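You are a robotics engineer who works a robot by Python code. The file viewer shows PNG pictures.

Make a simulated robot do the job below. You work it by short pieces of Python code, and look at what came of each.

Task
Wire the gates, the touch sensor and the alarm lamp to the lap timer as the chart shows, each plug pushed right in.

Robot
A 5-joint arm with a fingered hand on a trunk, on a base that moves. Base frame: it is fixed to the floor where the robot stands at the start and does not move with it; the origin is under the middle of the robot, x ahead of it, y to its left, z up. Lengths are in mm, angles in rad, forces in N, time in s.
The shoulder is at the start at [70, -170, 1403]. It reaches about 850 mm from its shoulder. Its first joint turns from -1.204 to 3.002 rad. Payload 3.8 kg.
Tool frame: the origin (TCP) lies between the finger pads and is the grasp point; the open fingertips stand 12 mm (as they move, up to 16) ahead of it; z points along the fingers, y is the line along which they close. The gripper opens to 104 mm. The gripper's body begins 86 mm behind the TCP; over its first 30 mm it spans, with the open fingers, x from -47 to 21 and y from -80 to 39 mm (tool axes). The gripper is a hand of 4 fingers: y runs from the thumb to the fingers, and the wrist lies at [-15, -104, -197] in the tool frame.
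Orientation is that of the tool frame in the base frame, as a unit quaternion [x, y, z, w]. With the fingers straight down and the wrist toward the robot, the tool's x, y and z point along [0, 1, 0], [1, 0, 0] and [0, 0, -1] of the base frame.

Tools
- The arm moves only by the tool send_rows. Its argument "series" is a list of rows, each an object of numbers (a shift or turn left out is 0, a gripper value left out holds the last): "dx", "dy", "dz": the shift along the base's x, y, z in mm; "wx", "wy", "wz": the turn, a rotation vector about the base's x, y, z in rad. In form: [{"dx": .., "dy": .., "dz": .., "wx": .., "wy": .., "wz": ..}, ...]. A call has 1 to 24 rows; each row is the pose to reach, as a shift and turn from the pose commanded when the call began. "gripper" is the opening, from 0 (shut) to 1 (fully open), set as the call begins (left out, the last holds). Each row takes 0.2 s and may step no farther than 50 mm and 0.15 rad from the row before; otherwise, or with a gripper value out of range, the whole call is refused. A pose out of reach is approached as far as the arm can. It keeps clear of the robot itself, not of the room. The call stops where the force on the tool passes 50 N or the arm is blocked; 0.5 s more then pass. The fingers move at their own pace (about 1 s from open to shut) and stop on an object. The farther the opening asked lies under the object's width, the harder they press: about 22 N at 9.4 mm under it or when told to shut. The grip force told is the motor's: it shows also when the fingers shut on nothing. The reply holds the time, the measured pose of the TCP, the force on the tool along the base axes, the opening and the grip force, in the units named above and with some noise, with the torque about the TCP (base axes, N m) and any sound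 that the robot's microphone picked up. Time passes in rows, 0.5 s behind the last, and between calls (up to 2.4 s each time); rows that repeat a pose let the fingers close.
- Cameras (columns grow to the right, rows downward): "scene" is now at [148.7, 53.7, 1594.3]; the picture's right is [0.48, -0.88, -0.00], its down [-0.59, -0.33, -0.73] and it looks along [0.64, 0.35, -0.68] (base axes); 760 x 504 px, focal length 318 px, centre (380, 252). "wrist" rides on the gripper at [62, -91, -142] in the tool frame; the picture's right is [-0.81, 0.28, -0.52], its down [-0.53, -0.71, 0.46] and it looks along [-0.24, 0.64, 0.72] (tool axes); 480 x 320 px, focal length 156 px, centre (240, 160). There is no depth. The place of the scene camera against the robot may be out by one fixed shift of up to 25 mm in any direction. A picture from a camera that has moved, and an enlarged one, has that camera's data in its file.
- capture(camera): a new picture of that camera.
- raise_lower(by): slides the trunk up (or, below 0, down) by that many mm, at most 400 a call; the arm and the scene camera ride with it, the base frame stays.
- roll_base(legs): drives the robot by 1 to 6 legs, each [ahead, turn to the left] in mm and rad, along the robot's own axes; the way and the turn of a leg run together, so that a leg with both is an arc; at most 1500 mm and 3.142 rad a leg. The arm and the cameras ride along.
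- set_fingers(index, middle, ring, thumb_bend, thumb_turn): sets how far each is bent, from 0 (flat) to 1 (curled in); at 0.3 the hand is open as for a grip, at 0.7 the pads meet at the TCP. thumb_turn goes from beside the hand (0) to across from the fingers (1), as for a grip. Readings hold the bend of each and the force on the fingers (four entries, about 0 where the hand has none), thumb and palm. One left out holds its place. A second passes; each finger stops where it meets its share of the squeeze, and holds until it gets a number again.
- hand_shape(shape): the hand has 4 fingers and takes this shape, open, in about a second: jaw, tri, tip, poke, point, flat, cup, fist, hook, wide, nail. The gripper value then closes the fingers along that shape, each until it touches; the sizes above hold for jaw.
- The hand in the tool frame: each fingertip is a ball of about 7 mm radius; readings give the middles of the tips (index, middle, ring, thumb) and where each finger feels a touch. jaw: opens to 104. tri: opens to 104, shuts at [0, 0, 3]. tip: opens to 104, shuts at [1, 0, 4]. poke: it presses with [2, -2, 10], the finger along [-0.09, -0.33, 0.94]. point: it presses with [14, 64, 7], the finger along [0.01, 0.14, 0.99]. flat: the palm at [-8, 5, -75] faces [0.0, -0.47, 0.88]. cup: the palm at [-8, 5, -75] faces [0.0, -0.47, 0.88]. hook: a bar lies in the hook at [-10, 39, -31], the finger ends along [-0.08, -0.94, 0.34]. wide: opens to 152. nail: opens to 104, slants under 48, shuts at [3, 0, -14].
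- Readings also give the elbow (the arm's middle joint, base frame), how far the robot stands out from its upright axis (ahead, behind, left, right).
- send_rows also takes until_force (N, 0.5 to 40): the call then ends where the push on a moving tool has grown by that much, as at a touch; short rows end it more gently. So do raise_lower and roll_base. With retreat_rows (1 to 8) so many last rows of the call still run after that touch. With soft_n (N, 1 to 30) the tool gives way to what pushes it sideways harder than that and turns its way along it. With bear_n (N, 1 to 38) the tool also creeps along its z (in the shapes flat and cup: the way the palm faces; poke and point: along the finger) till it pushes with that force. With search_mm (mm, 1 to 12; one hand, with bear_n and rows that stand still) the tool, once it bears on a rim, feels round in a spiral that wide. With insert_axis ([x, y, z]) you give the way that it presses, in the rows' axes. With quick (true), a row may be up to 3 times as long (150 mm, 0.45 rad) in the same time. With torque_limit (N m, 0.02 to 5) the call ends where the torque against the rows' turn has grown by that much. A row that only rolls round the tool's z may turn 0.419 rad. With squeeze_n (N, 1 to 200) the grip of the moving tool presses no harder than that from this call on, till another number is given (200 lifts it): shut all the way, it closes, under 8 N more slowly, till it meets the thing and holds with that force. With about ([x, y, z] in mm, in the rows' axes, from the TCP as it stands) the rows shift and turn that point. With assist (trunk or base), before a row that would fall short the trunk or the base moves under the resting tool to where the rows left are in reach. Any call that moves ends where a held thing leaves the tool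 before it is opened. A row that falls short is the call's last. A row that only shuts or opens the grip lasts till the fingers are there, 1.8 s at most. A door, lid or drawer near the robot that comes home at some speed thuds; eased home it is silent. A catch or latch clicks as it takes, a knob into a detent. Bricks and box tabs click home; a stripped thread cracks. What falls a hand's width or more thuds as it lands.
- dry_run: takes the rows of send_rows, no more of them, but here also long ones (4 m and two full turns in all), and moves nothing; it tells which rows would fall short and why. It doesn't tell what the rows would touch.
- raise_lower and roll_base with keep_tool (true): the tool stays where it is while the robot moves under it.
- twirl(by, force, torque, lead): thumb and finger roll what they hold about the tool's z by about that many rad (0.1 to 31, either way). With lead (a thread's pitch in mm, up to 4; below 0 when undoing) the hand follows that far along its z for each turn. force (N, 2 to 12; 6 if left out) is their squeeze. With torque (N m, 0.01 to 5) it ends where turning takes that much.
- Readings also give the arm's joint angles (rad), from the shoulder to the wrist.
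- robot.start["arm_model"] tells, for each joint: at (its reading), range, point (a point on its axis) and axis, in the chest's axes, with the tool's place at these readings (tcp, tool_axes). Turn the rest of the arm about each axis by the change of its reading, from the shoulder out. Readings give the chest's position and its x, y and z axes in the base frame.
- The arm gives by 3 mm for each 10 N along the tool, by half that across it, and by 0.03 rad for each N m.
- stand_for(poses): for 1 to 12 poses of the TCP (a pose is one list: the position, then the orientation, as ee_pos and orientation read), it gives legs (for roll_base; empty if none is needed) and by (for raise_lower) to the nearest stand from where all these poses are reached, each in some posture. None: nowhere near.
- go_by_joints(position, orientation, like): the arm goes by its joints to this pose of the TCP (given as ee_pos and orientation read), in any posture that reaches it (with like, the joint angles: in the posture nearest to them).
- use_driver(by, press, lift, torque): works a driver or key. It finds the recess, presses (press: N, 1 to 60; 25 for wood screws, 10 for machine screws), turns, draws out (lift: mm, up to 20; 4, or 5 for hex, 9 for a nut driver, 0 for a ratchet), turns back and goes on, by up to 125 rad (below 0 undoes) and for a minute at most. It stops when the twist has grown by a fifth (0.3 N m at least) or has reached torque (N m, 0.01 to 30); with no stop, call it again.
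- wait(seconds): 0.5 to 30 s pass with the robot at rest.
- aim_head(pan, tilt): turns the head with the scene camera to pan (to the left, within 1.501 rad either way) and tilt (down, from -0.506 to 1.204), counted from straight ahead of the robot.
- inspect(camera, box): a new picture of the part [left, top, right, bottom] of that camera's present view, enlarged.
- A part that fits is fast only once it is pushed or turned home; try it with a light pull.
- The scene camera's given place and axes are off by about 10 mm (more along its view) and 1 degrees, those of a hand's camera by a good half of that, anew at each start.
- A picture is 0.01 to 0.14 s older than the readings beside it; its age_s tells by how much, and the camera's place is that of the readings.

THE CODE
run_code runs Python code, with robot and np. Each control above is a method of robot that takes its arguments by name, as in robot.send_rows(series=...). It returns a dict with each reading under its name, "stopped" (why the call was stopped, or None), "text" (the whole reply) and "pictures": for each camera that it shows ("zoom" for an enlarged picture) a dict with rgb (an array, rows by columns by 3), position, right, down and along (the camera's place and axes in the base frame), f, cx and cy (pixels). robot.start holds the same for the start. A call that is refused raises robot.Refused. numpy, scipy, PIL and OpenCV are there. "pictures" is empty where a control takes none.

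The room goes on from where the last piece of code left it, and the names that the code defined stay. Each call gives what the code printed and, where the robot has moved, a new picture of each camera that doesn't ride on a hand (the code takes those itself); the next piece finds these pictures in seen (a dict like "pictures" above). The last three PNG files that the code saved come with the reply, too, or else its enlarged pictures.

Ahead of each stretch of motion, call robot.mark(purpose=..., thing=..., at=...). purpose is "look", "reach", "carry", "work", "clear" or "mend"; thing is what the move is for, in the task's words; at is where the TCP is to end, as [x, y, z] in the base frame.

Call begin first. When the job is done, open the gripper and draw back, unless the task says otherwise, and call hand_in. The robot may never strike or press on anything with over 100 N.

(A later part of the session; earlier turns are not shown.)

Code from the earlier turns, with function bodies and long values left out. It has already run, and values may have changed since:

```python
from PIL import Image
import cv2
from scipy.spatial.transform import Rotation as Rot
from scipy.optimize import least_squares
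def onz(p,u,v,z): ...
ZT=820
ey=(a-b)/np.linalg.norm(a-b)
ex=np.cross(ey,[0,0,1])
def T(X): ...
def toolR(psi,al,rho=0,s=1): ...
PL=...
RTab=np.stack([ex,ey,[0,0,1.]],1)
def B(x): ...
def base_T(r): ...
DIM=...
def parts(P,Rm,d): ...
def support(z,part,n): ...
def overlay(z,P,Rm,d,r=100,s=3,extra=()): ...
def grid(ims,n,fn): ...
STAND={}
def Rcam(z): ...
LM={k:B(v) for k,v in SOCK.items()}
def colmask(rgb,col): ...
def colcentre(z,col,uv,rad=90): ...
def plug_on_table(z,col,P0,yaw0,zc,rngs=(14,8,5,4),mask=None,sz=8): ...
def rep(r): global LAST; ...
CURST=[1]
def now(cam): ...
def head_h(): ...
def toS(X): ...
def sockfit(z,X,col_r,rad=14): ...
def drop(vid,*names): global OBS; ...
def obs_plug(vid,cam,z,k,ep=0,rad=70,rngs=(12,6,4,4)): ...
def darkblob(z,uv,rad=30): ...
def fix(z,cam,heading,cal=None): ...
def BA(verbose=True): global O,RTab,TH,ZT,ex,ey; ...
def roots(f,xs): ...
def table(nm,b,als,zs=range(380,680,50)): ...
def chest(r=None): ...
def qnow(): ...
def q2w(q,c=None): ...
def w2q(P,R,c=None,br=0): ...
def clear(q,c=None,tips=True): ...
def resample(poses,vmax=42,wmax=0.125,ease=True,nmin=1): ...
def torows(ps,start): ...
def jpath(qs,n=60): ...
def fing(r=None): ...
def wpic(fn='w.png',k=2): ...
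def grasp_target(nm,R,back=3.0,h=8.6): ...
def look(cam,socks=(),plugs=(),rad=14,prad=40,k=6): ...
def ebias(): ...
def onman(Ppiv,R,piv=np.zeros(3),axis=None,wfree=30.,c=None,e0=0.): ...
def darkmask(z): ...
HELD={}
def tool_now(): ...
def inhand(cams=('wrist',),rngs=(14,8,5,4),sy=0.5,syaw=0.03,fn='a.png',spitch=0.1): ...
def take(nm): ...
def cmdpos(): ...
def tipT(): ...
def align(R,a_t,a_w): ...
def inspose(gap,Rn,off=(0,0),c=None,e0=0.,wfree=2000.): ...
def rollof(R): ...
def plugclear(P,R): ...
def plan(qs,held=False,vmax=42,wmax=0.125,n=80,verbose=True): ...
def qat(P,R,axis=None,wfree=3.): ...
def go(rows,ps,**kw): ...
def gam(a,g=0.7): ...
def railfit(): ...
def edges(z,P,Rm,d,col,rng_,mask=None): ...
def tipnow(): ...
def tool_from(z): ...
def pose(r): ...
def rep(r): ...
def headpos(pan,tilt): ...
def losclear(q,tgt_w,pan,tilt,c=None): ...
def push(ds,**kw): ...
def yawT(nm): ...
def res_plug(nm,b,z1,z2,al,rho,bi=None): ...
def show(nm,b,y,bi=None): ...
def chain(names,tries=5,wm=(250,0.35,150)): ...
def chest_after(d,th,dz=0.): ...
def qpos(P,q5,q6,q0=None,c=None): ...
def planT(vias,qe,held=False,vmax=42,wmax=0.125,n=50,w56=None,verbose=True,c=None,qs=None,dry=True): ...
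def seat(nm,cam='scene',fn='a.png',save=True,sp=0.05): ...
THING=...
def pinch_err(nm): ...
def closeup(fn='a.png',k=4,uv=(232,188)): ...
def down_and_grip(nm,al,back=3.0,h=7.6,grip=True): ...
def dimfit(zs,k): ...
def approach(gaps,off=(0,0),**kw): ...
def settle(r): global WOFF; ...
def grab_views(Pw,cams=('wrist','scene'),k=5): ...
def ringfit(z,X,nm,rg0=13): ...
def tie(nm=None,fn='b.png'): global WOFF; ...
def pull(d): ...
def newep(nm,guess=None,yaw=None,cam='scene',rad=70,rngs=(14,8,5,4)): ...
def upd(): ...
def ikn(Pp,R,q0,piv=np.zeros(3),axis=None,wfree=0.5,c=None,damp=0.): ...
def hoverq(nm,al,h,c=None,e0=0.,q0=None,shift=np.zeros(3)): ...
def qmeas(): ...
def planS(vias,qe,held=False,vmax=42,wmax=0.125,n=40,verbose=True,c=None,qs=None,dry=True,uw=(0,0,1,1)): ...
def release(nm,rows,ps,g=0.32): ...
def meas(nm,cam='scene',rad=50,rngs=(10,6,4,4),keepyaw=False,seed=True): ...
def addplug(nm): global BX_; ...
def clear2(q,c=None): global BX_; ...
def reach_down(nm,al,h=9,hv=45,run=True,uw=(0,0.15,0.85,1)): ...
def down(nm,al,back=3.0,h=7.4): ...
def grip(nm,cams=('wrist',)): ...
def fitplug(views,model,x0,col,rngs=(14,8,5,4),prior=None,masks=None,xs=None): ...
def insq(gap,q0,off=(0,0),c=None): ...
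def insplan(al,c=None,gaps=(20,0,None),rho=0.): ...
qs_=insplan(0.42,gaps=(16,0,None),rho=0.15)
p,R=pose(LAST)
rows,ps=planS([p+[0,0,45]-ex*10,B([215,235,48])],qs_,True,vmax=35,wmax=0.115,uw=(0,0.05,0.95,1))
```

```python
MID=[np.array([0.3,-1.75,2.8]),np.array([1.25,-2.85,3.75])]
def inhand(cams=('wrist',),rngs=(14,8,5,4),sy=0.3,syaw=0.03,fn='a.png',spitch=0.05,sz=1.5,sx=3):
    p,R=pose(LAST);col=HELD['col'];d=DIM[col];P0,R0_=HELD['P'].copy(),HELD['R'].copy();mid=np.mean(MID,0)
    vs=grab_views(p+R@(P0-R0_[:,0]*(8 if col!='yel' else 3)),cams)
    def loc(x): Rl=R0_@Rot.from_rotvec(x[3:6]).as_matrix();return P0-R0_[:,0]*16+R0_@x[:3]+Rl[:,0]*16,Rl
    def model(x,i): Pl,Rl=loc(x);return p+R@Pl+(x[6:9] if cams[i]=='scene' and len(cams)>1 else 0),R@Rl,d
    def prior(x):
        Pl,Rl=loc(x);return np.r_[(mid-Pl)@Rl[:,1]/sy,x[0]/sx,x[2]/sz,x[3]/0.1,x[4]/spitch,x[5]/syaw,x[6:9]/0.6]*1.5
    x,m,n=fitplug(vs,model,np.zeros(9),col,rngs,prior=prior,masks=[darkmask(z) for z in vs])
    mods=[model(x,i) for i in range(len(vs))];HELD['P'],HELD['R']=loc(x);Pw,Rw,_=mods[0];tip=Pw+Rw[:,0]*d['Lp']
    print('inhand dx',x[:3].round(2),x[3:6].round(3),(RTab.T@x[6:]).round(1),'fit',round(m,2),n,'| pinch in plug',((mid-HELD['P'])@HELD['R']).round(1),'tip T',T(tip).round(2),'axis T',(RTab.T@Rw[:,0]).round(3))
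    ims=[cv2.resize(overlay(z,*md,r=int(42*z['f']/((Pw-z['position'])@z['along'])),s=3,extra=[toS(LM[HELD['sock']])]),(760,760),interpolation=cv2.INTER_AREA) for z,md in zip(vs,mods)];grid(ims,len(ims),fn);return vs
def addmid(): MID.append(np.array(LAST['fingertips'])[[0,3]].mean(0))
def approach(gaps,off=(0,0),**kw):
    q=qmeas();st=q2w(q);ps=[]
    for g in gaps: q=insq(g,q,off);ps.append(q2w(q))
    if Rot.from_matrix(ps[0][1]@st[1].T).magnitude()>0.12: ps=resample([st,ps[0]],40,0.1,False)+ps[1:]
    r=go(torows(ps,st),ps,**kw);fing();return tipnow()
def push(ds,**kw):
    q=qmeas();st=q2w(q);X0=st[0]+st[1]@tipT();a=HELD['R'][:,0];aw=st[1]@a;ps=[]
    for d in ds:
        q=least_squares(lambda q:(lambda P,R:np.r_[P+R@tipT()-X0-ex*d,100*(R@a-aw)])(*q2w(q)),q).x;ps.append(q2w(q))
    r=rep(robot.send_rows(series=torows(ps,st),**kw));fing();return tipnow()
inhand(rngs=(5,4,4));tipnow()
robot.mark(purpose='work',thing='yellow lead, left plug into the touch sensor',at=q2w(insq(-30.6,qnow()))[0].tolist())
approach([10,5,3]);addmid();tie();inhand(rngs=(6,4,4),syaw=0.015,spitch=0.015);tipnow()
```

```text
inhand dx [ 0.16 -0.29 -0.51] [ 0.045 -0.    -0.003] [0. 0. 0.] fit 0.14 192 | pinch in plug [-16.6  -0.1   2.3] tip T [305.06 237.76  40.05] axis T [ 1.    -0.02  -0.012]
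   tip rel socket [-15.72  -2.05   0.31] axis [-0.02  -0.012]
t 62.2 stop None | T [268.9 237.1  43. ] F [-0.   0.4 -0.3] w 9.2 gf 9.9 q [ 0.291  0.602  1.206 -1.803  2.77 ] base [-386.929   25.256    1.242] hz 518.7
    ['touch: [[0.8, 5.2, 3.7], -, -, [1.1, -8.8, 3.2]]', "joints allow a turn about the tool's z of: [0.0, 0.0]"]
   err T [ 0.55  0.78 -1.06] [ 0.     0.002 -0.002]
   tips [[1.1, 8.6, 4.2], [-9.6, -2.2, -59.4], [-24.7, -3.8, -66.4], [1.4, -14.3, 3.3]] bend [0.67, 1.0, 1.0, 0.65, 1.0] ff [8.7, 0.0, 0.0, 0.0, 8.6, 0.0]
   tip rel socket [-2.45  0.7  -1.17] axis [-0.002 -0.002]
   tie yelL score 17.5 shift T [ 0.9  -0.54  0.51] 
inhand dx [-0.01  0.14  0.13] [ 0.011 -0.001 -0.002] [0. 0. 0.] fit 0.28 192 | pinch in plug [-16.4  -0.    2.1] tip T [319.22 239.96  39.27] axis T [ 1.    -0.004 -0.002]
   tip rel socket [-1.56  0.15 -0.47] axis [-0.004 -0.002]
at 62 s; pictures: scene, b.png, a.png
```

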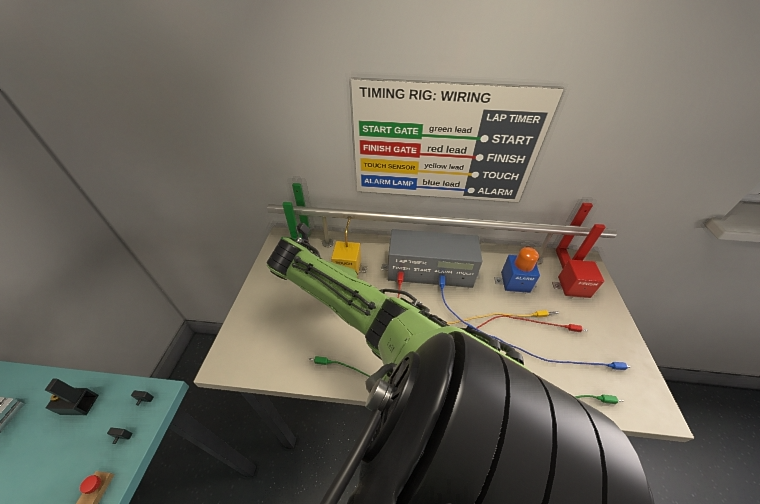

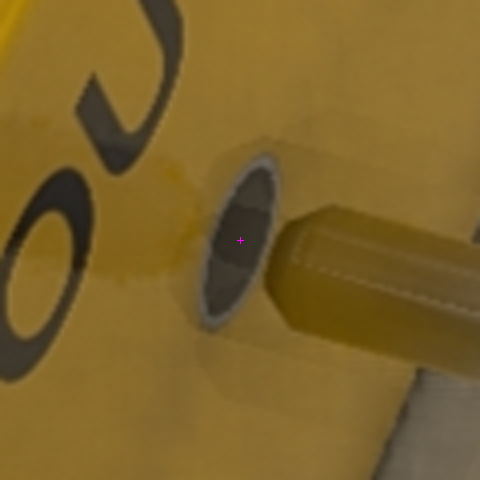

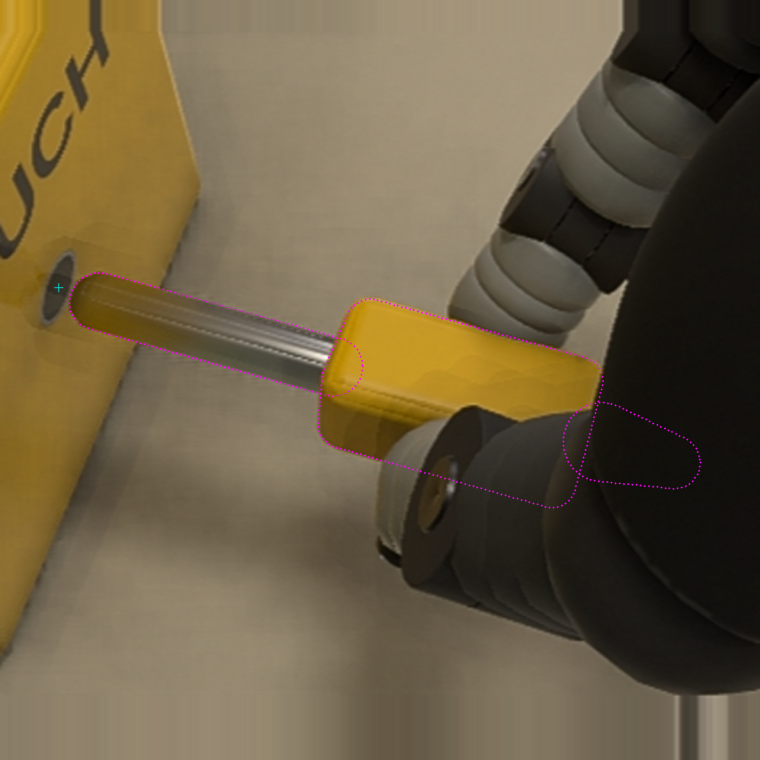

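```python
t=approach([0,-2,-4.5,-8,-12,-16,-20,-24,-27,-29],until_force=5);closeup()
```

```text
t 64.6 stop stopped in row 9: the force on the tool changed by as much as was asked; the commanded pose now lies on the row's line, as far along as the tool got | T [291.  237.4  43.7] F [-0.7 -0.  -0.2] w 8.5 gf 21.7 q [ 0.34   0.62   1.11  -1.742  2.74 ] base [-387.258   24.744    1.242] hz 519.5
    ['touch: [[2.1, 6.0, 3.9], -, -, [1.5, -8.3, 3.7]]', "joints allow a turn about the tool's z of: [0.0, 0.0]", "stopped in row 9: the force on the tool changed by as much as was asked; the commanded pose now lies on the row's line, as far along as the tool got"]
   err T [-9.31  1.2  -0.14] [-0.002  0.002 -0.003]
   tips [[2.2, 9.4, 4.4], [-9.6, -2.2, -59.4], [-24.7, -3.8, -66.4], [1.9, -12.9, 1.6]] bend [0.68, 1.0, 1.0, 0.65, 1.0] ff [20.2, 0.1, 0.0, 0.1, 21.1, 0.0]
   tip rel socket [19.69  1.05 -0.26] axis [-0.003 -0.002]
at 65 s; pictures: scene, a.png
```

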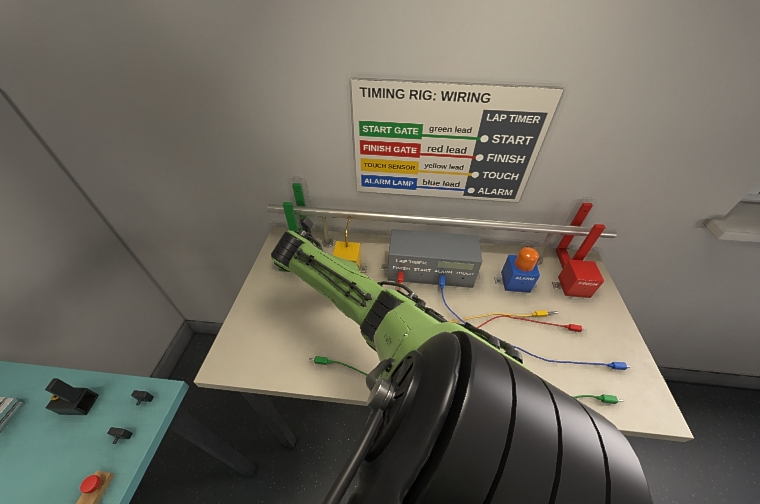

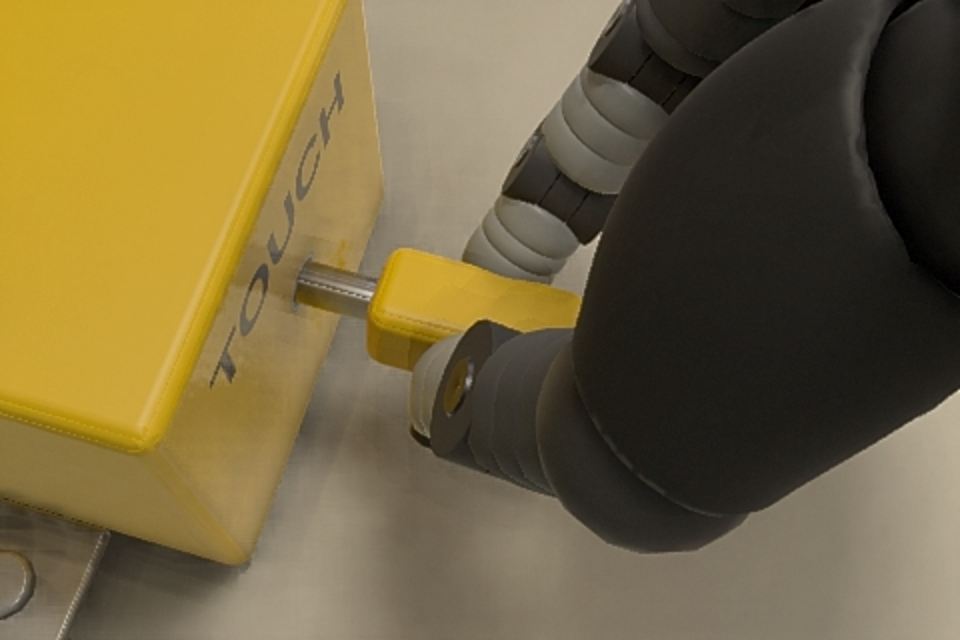

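```python
t=push([2.5,5,7.5,10,12.5,15,17,18.5,19.5],until_force=19);closeup()
```

```text
t 66.6 stop None | T [303.7 236.9  44.5] F [-11.2   1.7   0.6] w 8.7 gf 21.7 q [ 0.374  0.63   1.04  -1.693  2.721] base [-389.134   25.444    1.242] hz 518.6
    ['touch: [[1.3, 5.5, 4.2], -, -, [0.0, -8.3, 2.3]]', "joints allow a turn about the tool's z of: [0.0, 0.0]", 'heard: snap']
   tips [[0.7, 8.1, 3.7], [-8.3, -2.0, -58.5], [-25.1, -2.7, -66.4], [-0.3, -12.8, 2.4]] bend [0.68, 1.0, 1.0, 0.64, 1.0] ff [20.4, 0.0, 0.0, 0.0, 21.0, 0.1]
   tip rel socket [32.39  0.56  0.76] axis [-0.002  0.003]
at 67 s; pictures: scene, a.png
```

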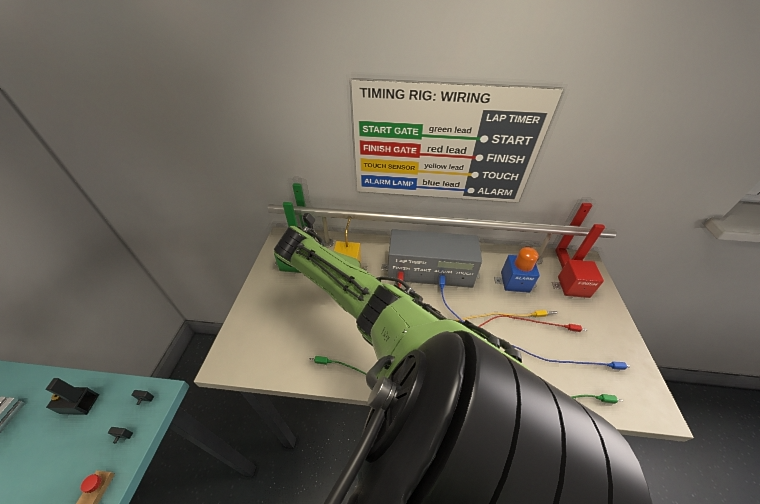

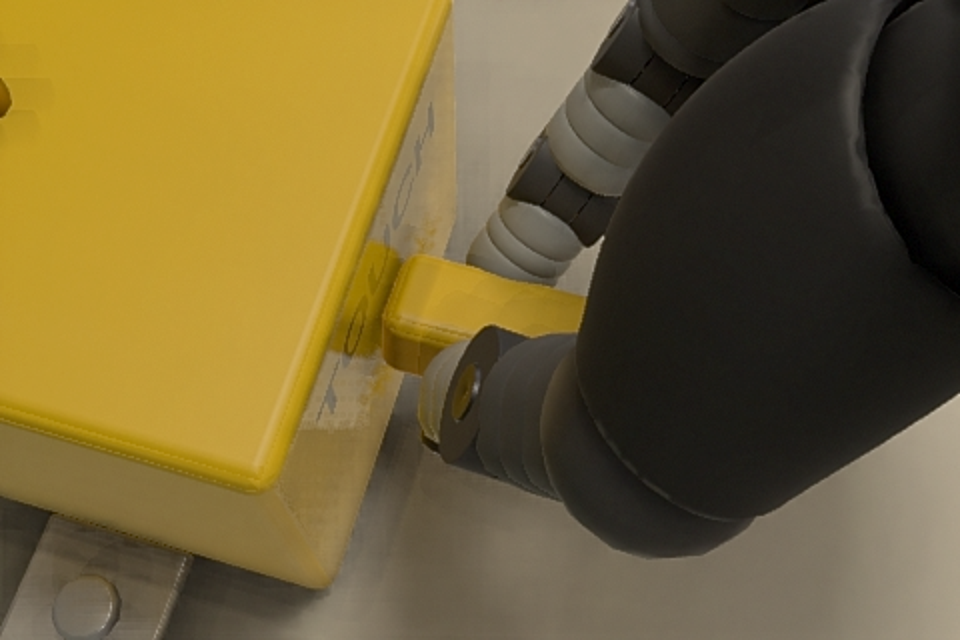

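```python
pull(10.5);addplug('yelL')
Sn=fix(now('scene')[0],'scene',head_h())
ims=[newep('yelR',onz(Sn,543,313.5,ZT+6.6)),newep('redR',onz(Sn,575,328,ZT+6.6)),newep('bluR',onz(Sn,619,365.5,ZT+6.6)),newep('grnR',onz(Sn,609,399,ZT+6.6)),newep('grnL')]
grid([cv2.resize(i,(380,380)) for i in ims],5,'b.png');closeup()
x=chain(['grnL'],tries=8)
```

```text
t 67.8 stop None | T [301.9 237.8  43.1] F [4.8 2.4 0.3] w 8.9 gf 21.9 q [ 0.356  0.628  1.077 -1.71   2.731] base [-385.603   24.793    1.242] hz 518.9
    ['mean force: [3.36, 2.55, -0.54]', 'touch: [[1.0, 4.2, 3.2], -, -, [1.4, -9.6, 3.2]]', "joints allow a turn about the tool's z of: [0.0, 0.0]"]
   tips [[0.7, 8.1, 3.7], [-8.3, -2.0, -58.5], [-25.1, -2.7, -66.4], [2.0, -13.7, 2.2]] bend [0.68, 1.0, 1.0, 0.64, 1.0] ff [19.7, 0.0, 0.0, 0.0, 20.7, 0.0]
   tip rel socket [30.57  1.53 -0.37] axis [-0.002  0.007]
   mean force T [ 4.1  1.  -0.5]
yelR scene T [ 251.9 -282.1    6.6] moved [-1.4  5.9  0. ] yaw -1.363 fit 0.19 122 
redR scene T [ 218.3 -357.7    6.6] moved [-0.1 -0.7  0. ] yaw -1.673 fit 0.14 105 
bluR scene T [ 127.8 -426.5    6.6] moved [-1.2 -0.4  0. ] yaw -1.532 fit 0.19 94 
grnR scene T [  48.9 -374.8    6.6] moved [-0.7 -0.5  0. ] yaw -1.589 fit 0.22 120 
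grnL scene T [ 67.3 250.6   6.6] moved [-0.2  0.3  0.1] yaw 1.533 fit 0.21 112 
['grnL'] cost 2.55 [np.float64(377.0), np.float64(2.5), np.float64(376.7), np.float64(2.5), np.float64(2.5), np.float64(2.5), np.float64(376.7), np.float64(2.5)]
  leg [-29.56   0.12]   grnL base [-393.39   -3.7     1.37] [407.01 398.06   0.44   0.41] qp [-0.61  1.01  2.31 -1.43  2.28] 0.0 qi [ 0.75  0.63  0.92 -1.77  2.71] 0.0 [ 1.1  3.4 -0.2] vis -47.0
at 68 s; pictures: scene, b.png, a.png
```

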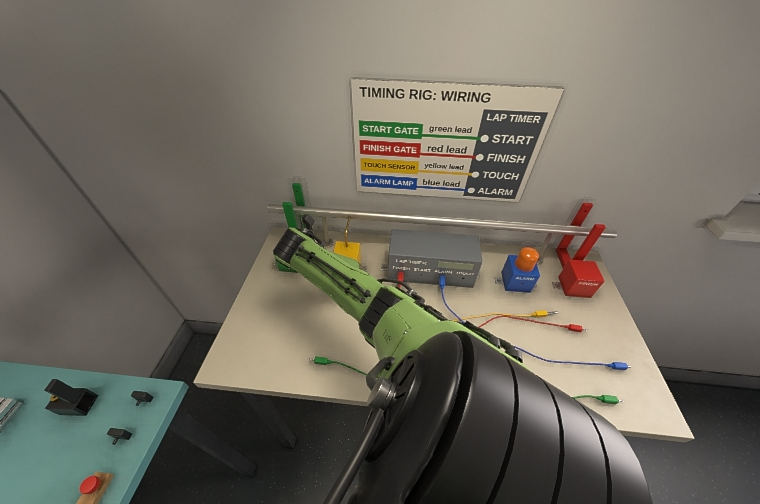

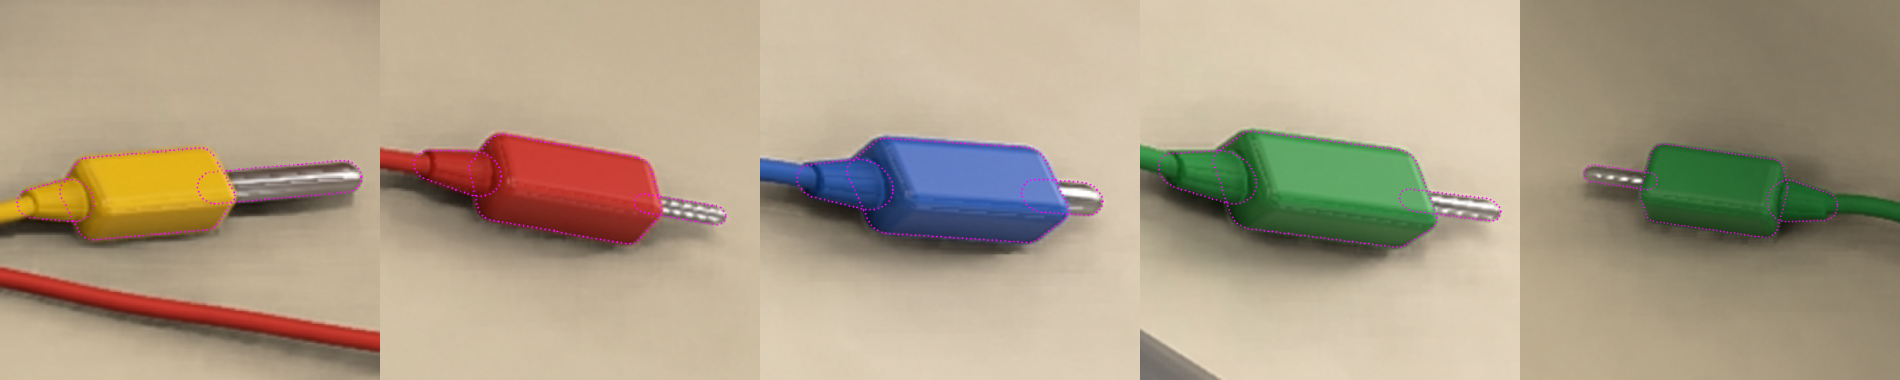

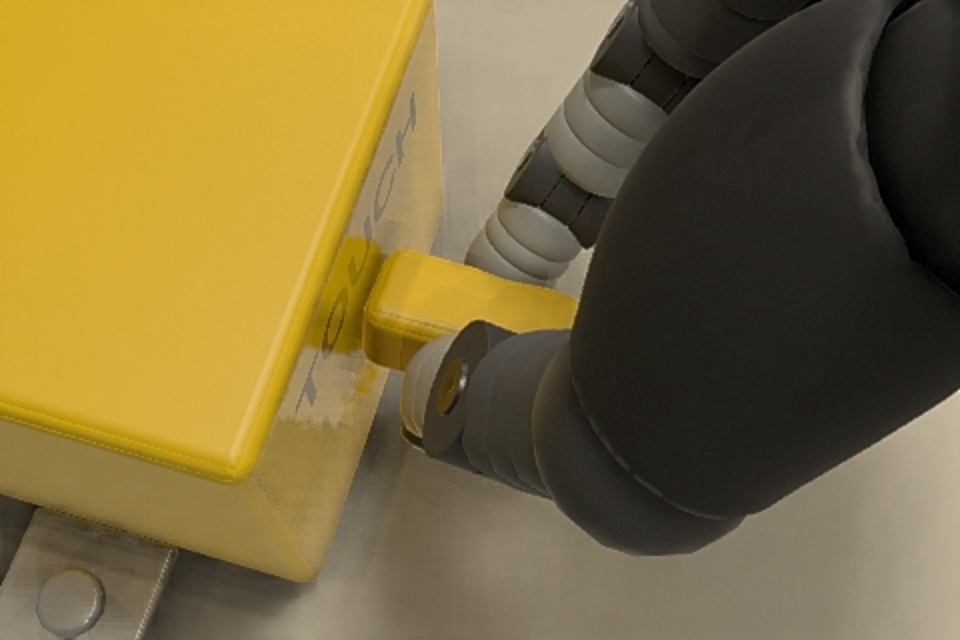

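```python
LEG=(-29.5,0.125);b,hz=base_T(LAST);DZ=403-hz;c2=chest_after(*LEG,DZ);c1=chest_after(*LEG)
qe,Ph,Rh=hoverq('grnL',0.44,9,c2);print(T(q2w(qe)[0]),T(q2w(qe,c1)[0]),T(Ph),clear2(qe,c2))
p,R=pose(LAST)
rows,ps=planS([p+[0,0,55]-ex*22,B([200,220,130])],qe)
```

```text
hover turn [ 0.023 -0.009 -0.   ] [-0.69  1.12  2.36 -1.43  2.42]
[102.131 214.699 136.642] [ 67.339 245.71  137.251] [ 67.339 245.71   21.36 ] (170.0, 4, 14)
   [302. 238.  43.] (-4.8, 9, 15)  [ 0.36  0.63  1.06 -1.7   2.73] z [ 0.45  0.16 -0.88] y [-0.03 -0.98 -0.2 ]
   [291. 237.  63.] (5.0, 5, 15)  [ 0.3   0.65  1.22 -1.78  2.7 ] z [ 0.45  0.17 -0.88] y [ 0.03 -0.98 -0.17]
   [274. 235.  81.] (21.7, 5, 15)  [ 0.17  0.68  1.44 -1.82  2.62] z [ 0.44  0.22 -0.87] y [ 0.2  -0.97 -0.14]
   [253. 232.  96.] (40.7, 5, 15)  [ 0.02  0.73  1.67 -1.79  2.52] z [ 0.41  0.28 -0.87] y [ 0.42 -0.9  -0.09]
   [228. 228. 109.] (63.2, 5, 15)  [-0.16  0.8   1.87 -1.71  2.43] z [ 0.37  0.35 -0.86] y [ 0.65 -0.76 -0.03]
   [199. 224. 120.] (88.8, 5, 15)  [-0.35  0.9   2.04 -1.59  2.39] z [ 0.3   0.4  -0.86] y [ 0.82 -0.57  0.02]
   [167. 220. 128.] (114.7, 9, 11)  [-0.54  1.04  2.18 -1.45  2.43] z [ 0.21  0.45 -0.87] y [ 0.93 -0.36  0.05]
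   [132. 217. 134.] (120.7, 9, 11)  [-0.69  1.17  2.28 -1.38  2.49] z [ 0.12  0.45 -0.88] y [ 0.98 -0.2   0.03]
   [102. 215. 137.] (123.8, 9, 11)  [-0.69  1.12  2.36 -1.43  2.42] z [ 0.08  0.44 -0.89] y [ 0.99 -0.16  0.01]
end mismatch 0.0 path err 0.02 max dq 0.05 min clear (-1.0, 9, 15)
14 rows: every row is in reach
at 68 s; pictures: scene
```

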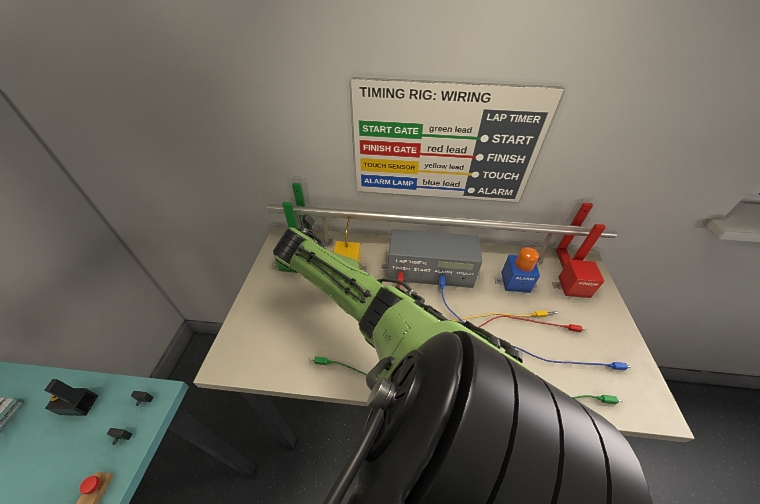

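```python
r=release('yelL',rows,ps)
robot.mark(purpose='reach',thing=THING['grnL'],at=Ph.tolist())
r=rep(robot.roll_base(legs=[list(LEG)]));CURST[0]=4;STAND[4]=STAND[3].copy()
wpic()
ims=look('scene',['grnL'])+look('wrist',['grnL']);grid(ims,4,'b.png');BA(False)
grid([seat('yelL',save=False,sp=0.1),meas('grnL','wrist',seed=False,keepyaw=True)],2,'a.png');pinch_err('grnL')
```

```text
t 73.3 stop None | T [ 99.1 214.5 137.3] F [-0.2  0.4 -0.7] w 32.5 gf 0.0 q [-0.688  1.114  2.372 -1.449  2.412] base [-387.089   24.127    1.242] hz 518.1
    ["joints allow a turn about the tool's z of: [0.0, 0.0]"]
   err T [-3.04 -0.2   0.65] [-0.003  0.002 -0.002]
t 74.4 stop None | T [ 66.1 244.5 137.5] F [-0.1  0.7 -0.2] w 32.5 gf 0.1 q [-0.698  1.129  2.372 -1.44   2.428] base [-392.921   -1.019    1.364] hz 518.1
s18 grnL off px [-0.9  0.1] [8.0, 6.0, 37.0, 85.0] 
w19 grnL off px [-0.5  0.4] [9.0, 8.0, 35.0, 84.0] 
yelL gap -2.18 y,z [0.1 0. ] roll,pitch,yaw [ 0.239 -0.102 -0.034] 1.0 41
grnL wrist T [ 67.2 250.2   6.6] moved [-0.2 -0.3 -0. ] yaw 1.535 fit 0.23 96 
   pinch in plug frame [ -4.01   0.86 127.14] pinch line [-0.001 -1.     0.008]
at 74 s; pictures: scene, w.png, b.png, a.png
```

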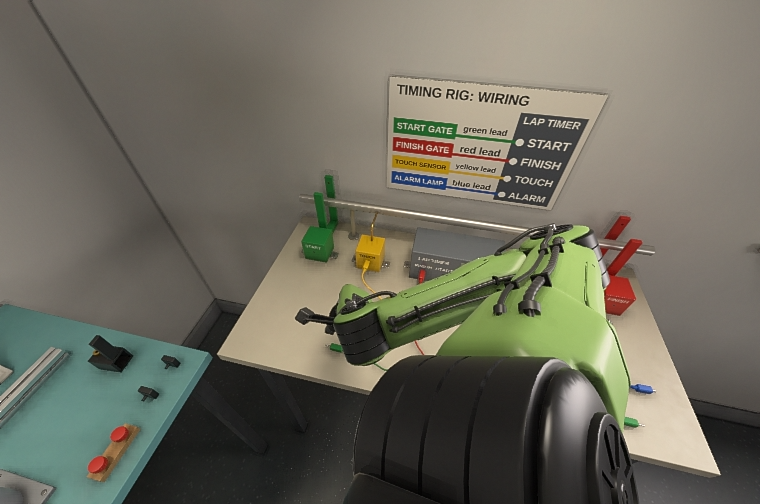

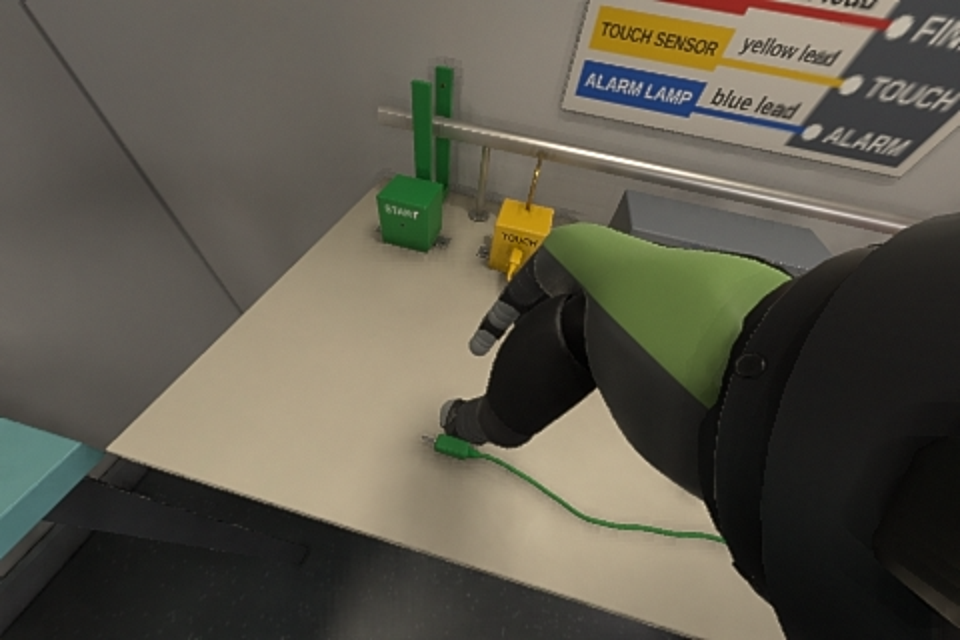

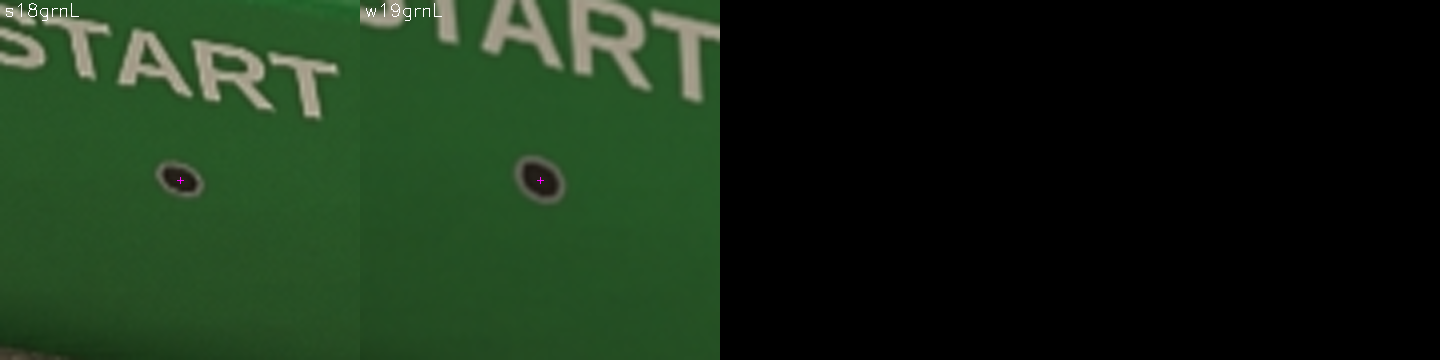

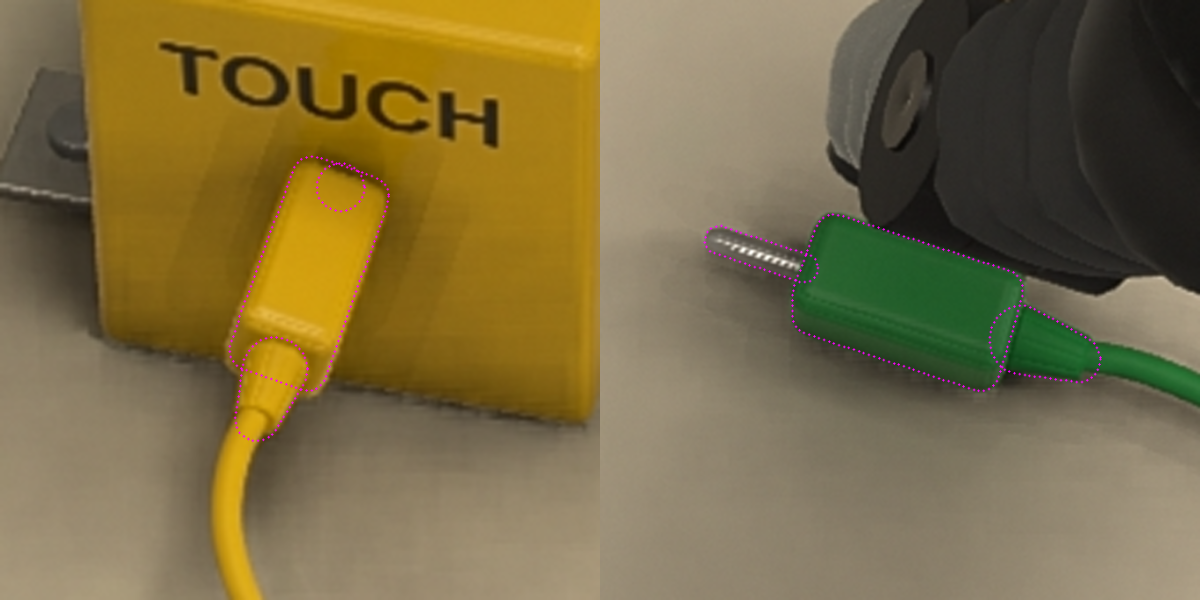

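```python
r=rep(robot.raise_lower(by=-116));print(clear2(qnow()))
im=meas('grnL','wrist',seed=False,keepyaw=True);Image.fromarray(im).save('b.png');pinch_err('grnL')
def grip(nm,cams=('wrist',)):
    r=rep(robot.send_rows(series=[{'dz':0.0}],gripper=0.0));fing();pinch_err(nm);take(nm);MID.clear();addmid()
    inhand(cams,sy=0.4,syaw=0.04,spitch=0.02,sz=0.8)
down('grnL',0.43,back=2.5)
grip('grnL')
qs_=insplan(0.43,gaps=(16,0,None),rho=0.4);p,R=pose(LAST)
rows,ps=planS([p+[0,0,70]+ey*20,B([130,400,60])],qs_,True,vmax=36,wmax=0.115,uw=(0,0.05,0.95,1))
```

```text
t 76.2 stop None | T [ 64.5 243.6  23. ] F [ 0.   0.  -0.2] w 32.5 gf 0.1 q [-0.703  1.136  2.375 -1.442  2.436] base [-394.407   -2.598    1.365] hz 402.7
(173.7, 4, 14)
grnL wrist T [ 66.7 250.4   6.6] moved [-0.5  0.2  0. ] yaw 1.537 fit 0.19 159 
   pinch in plug frame [-5.13  2.08 12.59] pinch line [-0.001 -1.     0.009]
t 77.7 stop stopped in row 4: the force on the tool changed by as much as was asked; the commanded pose now lies on the row's line, as far along as the tool got | T [ 67.1 247.5  12.5] F [1.  1.3 2.6] w 31.8 gf 0.1 q [-0.648  1.051  2.337 -1.438  2.33 ] base [-394.395   -2.821    1.365] hz 402.7
    ['touch: [-, -, -, [-5.3, -25.9, 12.2]]', "joints allow a turn about the tool's z of: [0.0, 0.0]", "stopped in row 4: the force on the tool changed by as much as was asked; the commanded pose now lies on the row's line, as far along as the tool got"]
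   err T [0.38 1.34 1.31] [ 0.003 -0.003 -0.   ]
   tips [[0.2, 24.2, 4.3], [-8.3, -3.1, -47.3], [-24.3, -6.8, -55.6], [1.5, -23.2, 2.6]] bend [0.57, 0.93, 0.95, 0.58, 1.0] ff [0.1, 0.0, 0.0, 0.1, 2.1, 0.1]
   pinch in plug frame [-1.14 -0.33  2.11] pinch line [-0.001 -1.     0.007]
t 78.4 stop None | T [ 66.5 247.5  12.6] F [-0.7 -0.4  2.6] w 17.9 gf 0.0 q [-0.649  1.052  2.339 -1.438  2.33 ] base [-394.499   -2.559    1.365] hz 402.7
    ['mean force: [-0.64, -0.14, 1.85]', 'touch: [-, -, -, [-5.2, -21.9, 12.7]]', "joints allow a turn about the tool's z of: [0.0, 0.0]"]
   tips [[0.2, 15.2, 4.0], [-8.3, -3.1, -47.3], [-24.3, -6.8, -55.6], [0.2, -19.6, 2.7]] bend [0.63, 0.93, 0.95, 0.61, 1.0] ff [0.1, 0.0, 0.1, 0.1, 2.6, 0.1]
   pinch in plug frame [-1.18  0.26  2.18] pinch line [-0.    -1.     0.007]
inhand dx [ 1.19  2.   -0.32] [-0.023 -0.014 -0.032] [0. 0. 0.] fit 0.38 130 | pinch in plug [-17.1  -0.1   3.4] tip T [ 66.5  280.45   6.72] axis T [0.07  0.997 0.015]
16 [271.9 395.3  44.7] roll -0.384 [ 0.69  0.62  1.01 -1.82  2.69] (38.1, 5, 1)
0 [287.9 395.3  44.7] roll -0.395 [ 0.73  0.63  0.93 -1.76  2.67] (22.1, 5, 1)
-14.2 [302.1 395.2  44.6] roll -0.408 [ 0.77  0.64  0.85 -1.71  2.65] (7.9, 5, 1)
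   [ 67. 248.  13.] (-0.2, 9, 11) -0.4 [-0.64  1.05  2.33 -1.44  2.32] z [ 0.02  0.43 -0.9 ] y [ 1.   -0.04  0.01]
   [ 70. 260.  35.] (22.1, 9, 11) 21.8 [-0.53  0.98  2.37 -1.58  2.29] z [ 0.08  0.45 -0.89] y [ 0.99 -0.13  0.02]
   [ 79. 281.  50.] (37.4, 9, 11) 36.4 [-0.32  0.83  2.33 -1.78  2.22] z [ 0.14  0.46 -0.88] y [ 0.95 -0.31 -0.01]
   [ 96. 306.  58.] (45.6, 5, 11) 44.3 [-0.14  0.74  2.23 -1.89  2.29] z [ 0.19  0.5  -0.85] y [ 0.87 -0.49 -0.1 ]
   [119. 333.  61.] (46.9, 5, 11) 46.7 [-0.03  0.7   2.11 -1.89  2.44] z [ 0.26  0.57 -0.78] y [ 0.75 -0.63 -0.21]
   [149. 359.  59.] (44.1, 5, 11) 45.7 [ 0.11  0.65  1.94 -1.89  2.59] z [ 0.35  0.58 -0.74] y [ 0.58 -0.75 -0.32]
   [186. 380.  55.] (38.9, 5, 11) 42.1 [ 0.27  0.62  1.71 -1.89  2.71] z [ 0.43  0.54 -0.73] y [ 0.38 -0.84 -0.4 ]
   [231. 393.  49.] (32.9, 5, 11) 37.2 [ 0.49  0.61  1.37 -1.89  2.74] z [ 0.46  0.43 -0.78] y [ 0.16 -0.9  -0.4 ]
   [272. 395.  45.] (28.1, 5, 11) 16.3 [ 0.69  0.62  1.01 -1.82  2.69] z [ 0.42  0.35 -0.84] y [ 0.03 -0.93 -0.38]
end mismatch 0.0 path err 0.08 max dq 0.13 min clear (14.1, 9, 11)
17 rows: every row is in reach
at 79 s; pictures: scene, b.png, a.png
```

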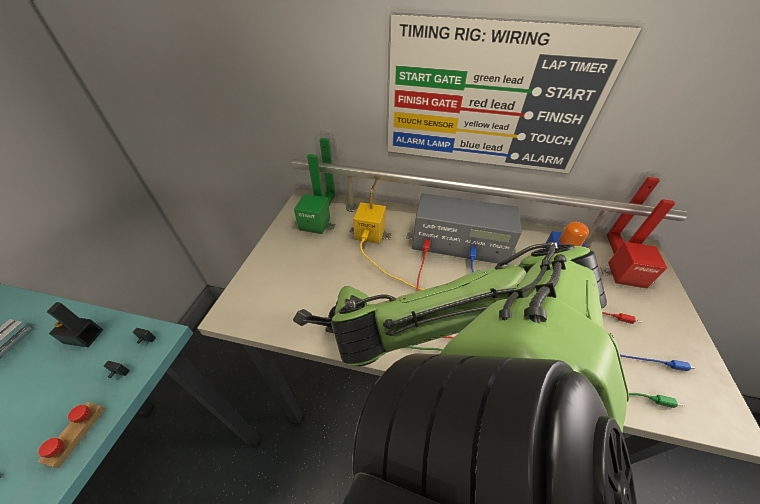

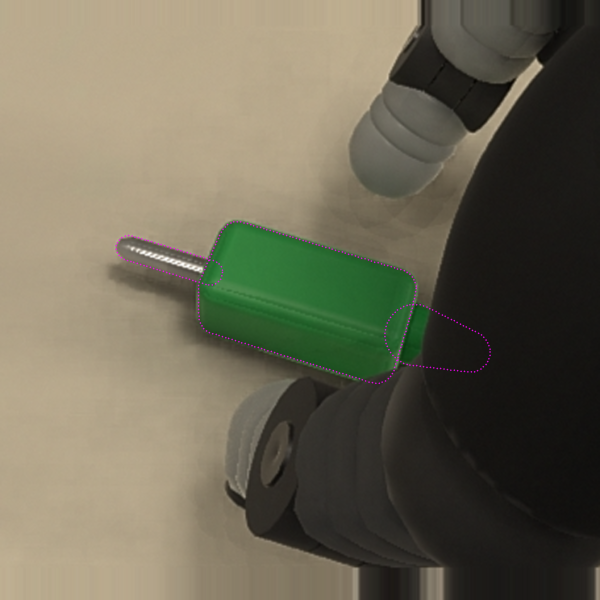

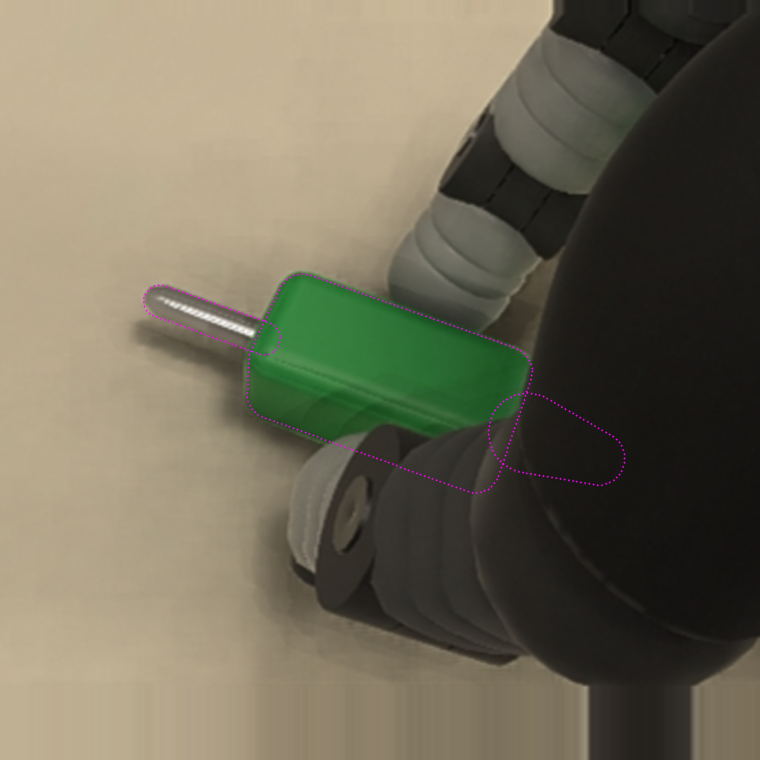

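```python
r=rep(robot.send_rows(series=[{'dz':0.7}]*4,gripper=0.0));fing();pinch_err('grnL');take('grnL');MID.clear();addmid()
inhand(sy=0.4,syaw=0.04,spitch=0.02,sz=0.8)
```

```text
t 79.9 stop None | T [ 67.4 247.3  12.7] F [0.4 0.5 0.7] w 8.7 gf 9.3 q [-0.651  1.056  2.339 -1.438  2.334] base [-394.105   -2.402    1.365] hz 402.7
    ['mean force: [-0.13, 0.28, -0.22]', 'touch: [[1.4, 4.0, 3.3], -, -, [-0.6, -10.6, 3.0]]', "joints allow a turn about the tool's z of: [0.0, 0.0]"]
   tips [[1.0, 8.0, 4.3], [-7.6, -2.9, -55.9], [-24.5, -5.5, -62.7], [0.3, -14.9, 3.0]] bend [0.68, 0.99, 1.0, 0.64, 1.0] ff [10.1, 0.1, 0.0, 0.0, 10.0, 0.0]
   pinch in plug frame [-1.37 -0.61  2.28] pinch line [-0.001 -1.     0.008]
inhand dx [0.91 2.36 0.3 ] [ 0.022 -0.001  0.04 ] [0. 0. 0.] fit 0.17 131 | pinch in plug [-16.5   0.1   2.7] tip T [ 63.96 280.26   6.94] axis T [-0.002  1.     0.001]
at 80 s; pictures: scene, a.png
```

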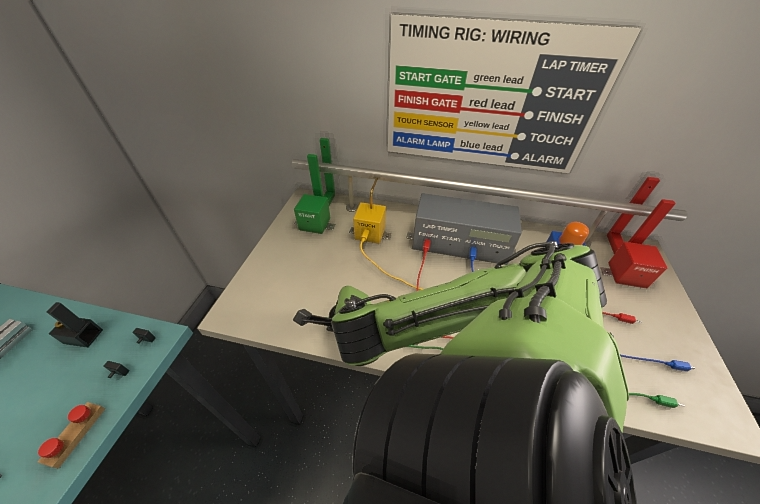

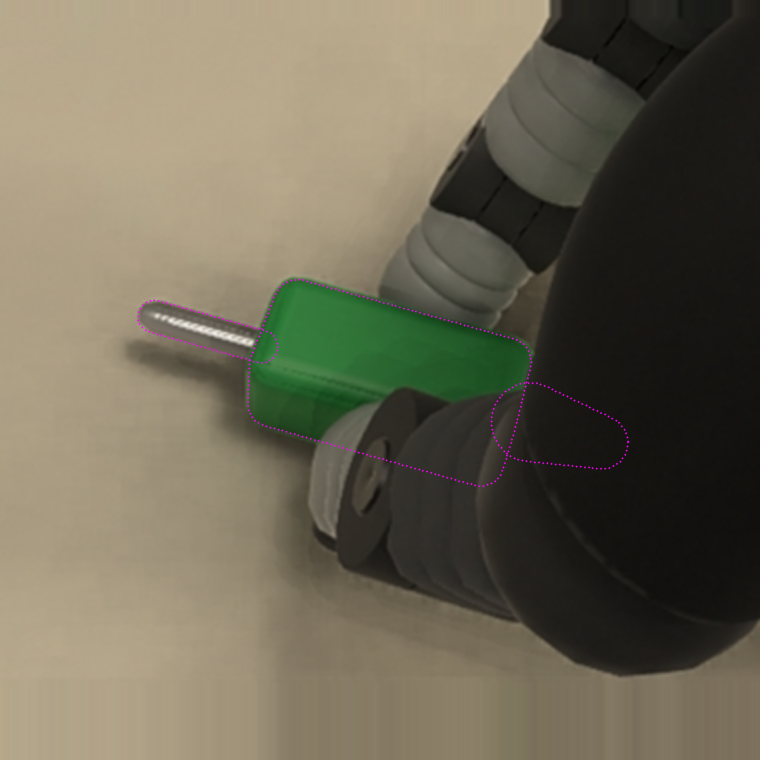

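```python
qs_=insplan(0.43,gaps=(16,),rho=0.4);p,R=pose(LAST)
rows,ps=planS([p+[0,0,70]+ey*20,B([130,400,60])],qs_,True,vmax=30,wmax=0.1,uw=(0,0.05,0.95,1),verbose=False)
robot.mark(purpose='carry',thing='green lead, left plug to the start gate',at=ps[-1][0].tolist())
r=go(rows,ps);fing();addmid();tie()
inhand(rngs=(20,12,6,4,4),syaw=0.04,spitch=0.06);tipnow()
```

```text
16 [271.7 394.5  43.8] roll -0.391 [ 0.73  0.61  0.96 -1.83  2.75] (37.4, 9, 1)
end mismatch 0.0 path err 0.1 max dq 0.13 min clear (14.2, 9, 11)
20 rows: every row is in reach
t 85.0 stop None | T [272.2 391.   43.5] F [ 0.  -1.   0.2] w 7.5 gf 9.9 q [ 0.719  0.614  0.974 -1.84   2.749] base [-394.105   -2.402    1.365] hz 402.7
    ['touch: [[0.3, 4.0, 3.9], -, -, [1.0, -10.5, 2.6]]', "joints allow a turn about the tool's z of: [0.0, 0.0]"]
   err T [ 0.47 -3.56 -0.31] [-0.006 -0.004  0.002]
   tips [[1.0, 8.0, 4.3], [-8.4, -1.8, -58.5], [-25.0, -4.7, -65.6], [1.3, -14.8, 3.5]] bend [0.68, 1.0, 1.0, 0.64, 1.0] ff [9.5, 0.0, 0.0, 0.1, 9.3, 0.1]
   tie grnL score 23.2 shift T [0.85 0.13 0.25] 
inhand dx [ 0.73  0.04 -0.17] [ 0.012  0.004 -0.026] [0. 0. 0.] fit 0.18 129 | pinch in plug [-16.9  -0.    2.9] tip T [306.71 395.89  39.19] axis T [ 1.    -0.021 -0.011]
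   tip rel socket [-13.95  -3.97  -0.54] axis [-0.021 -0.011]
at 85 s; pictures: scene, b.png, a.png
```

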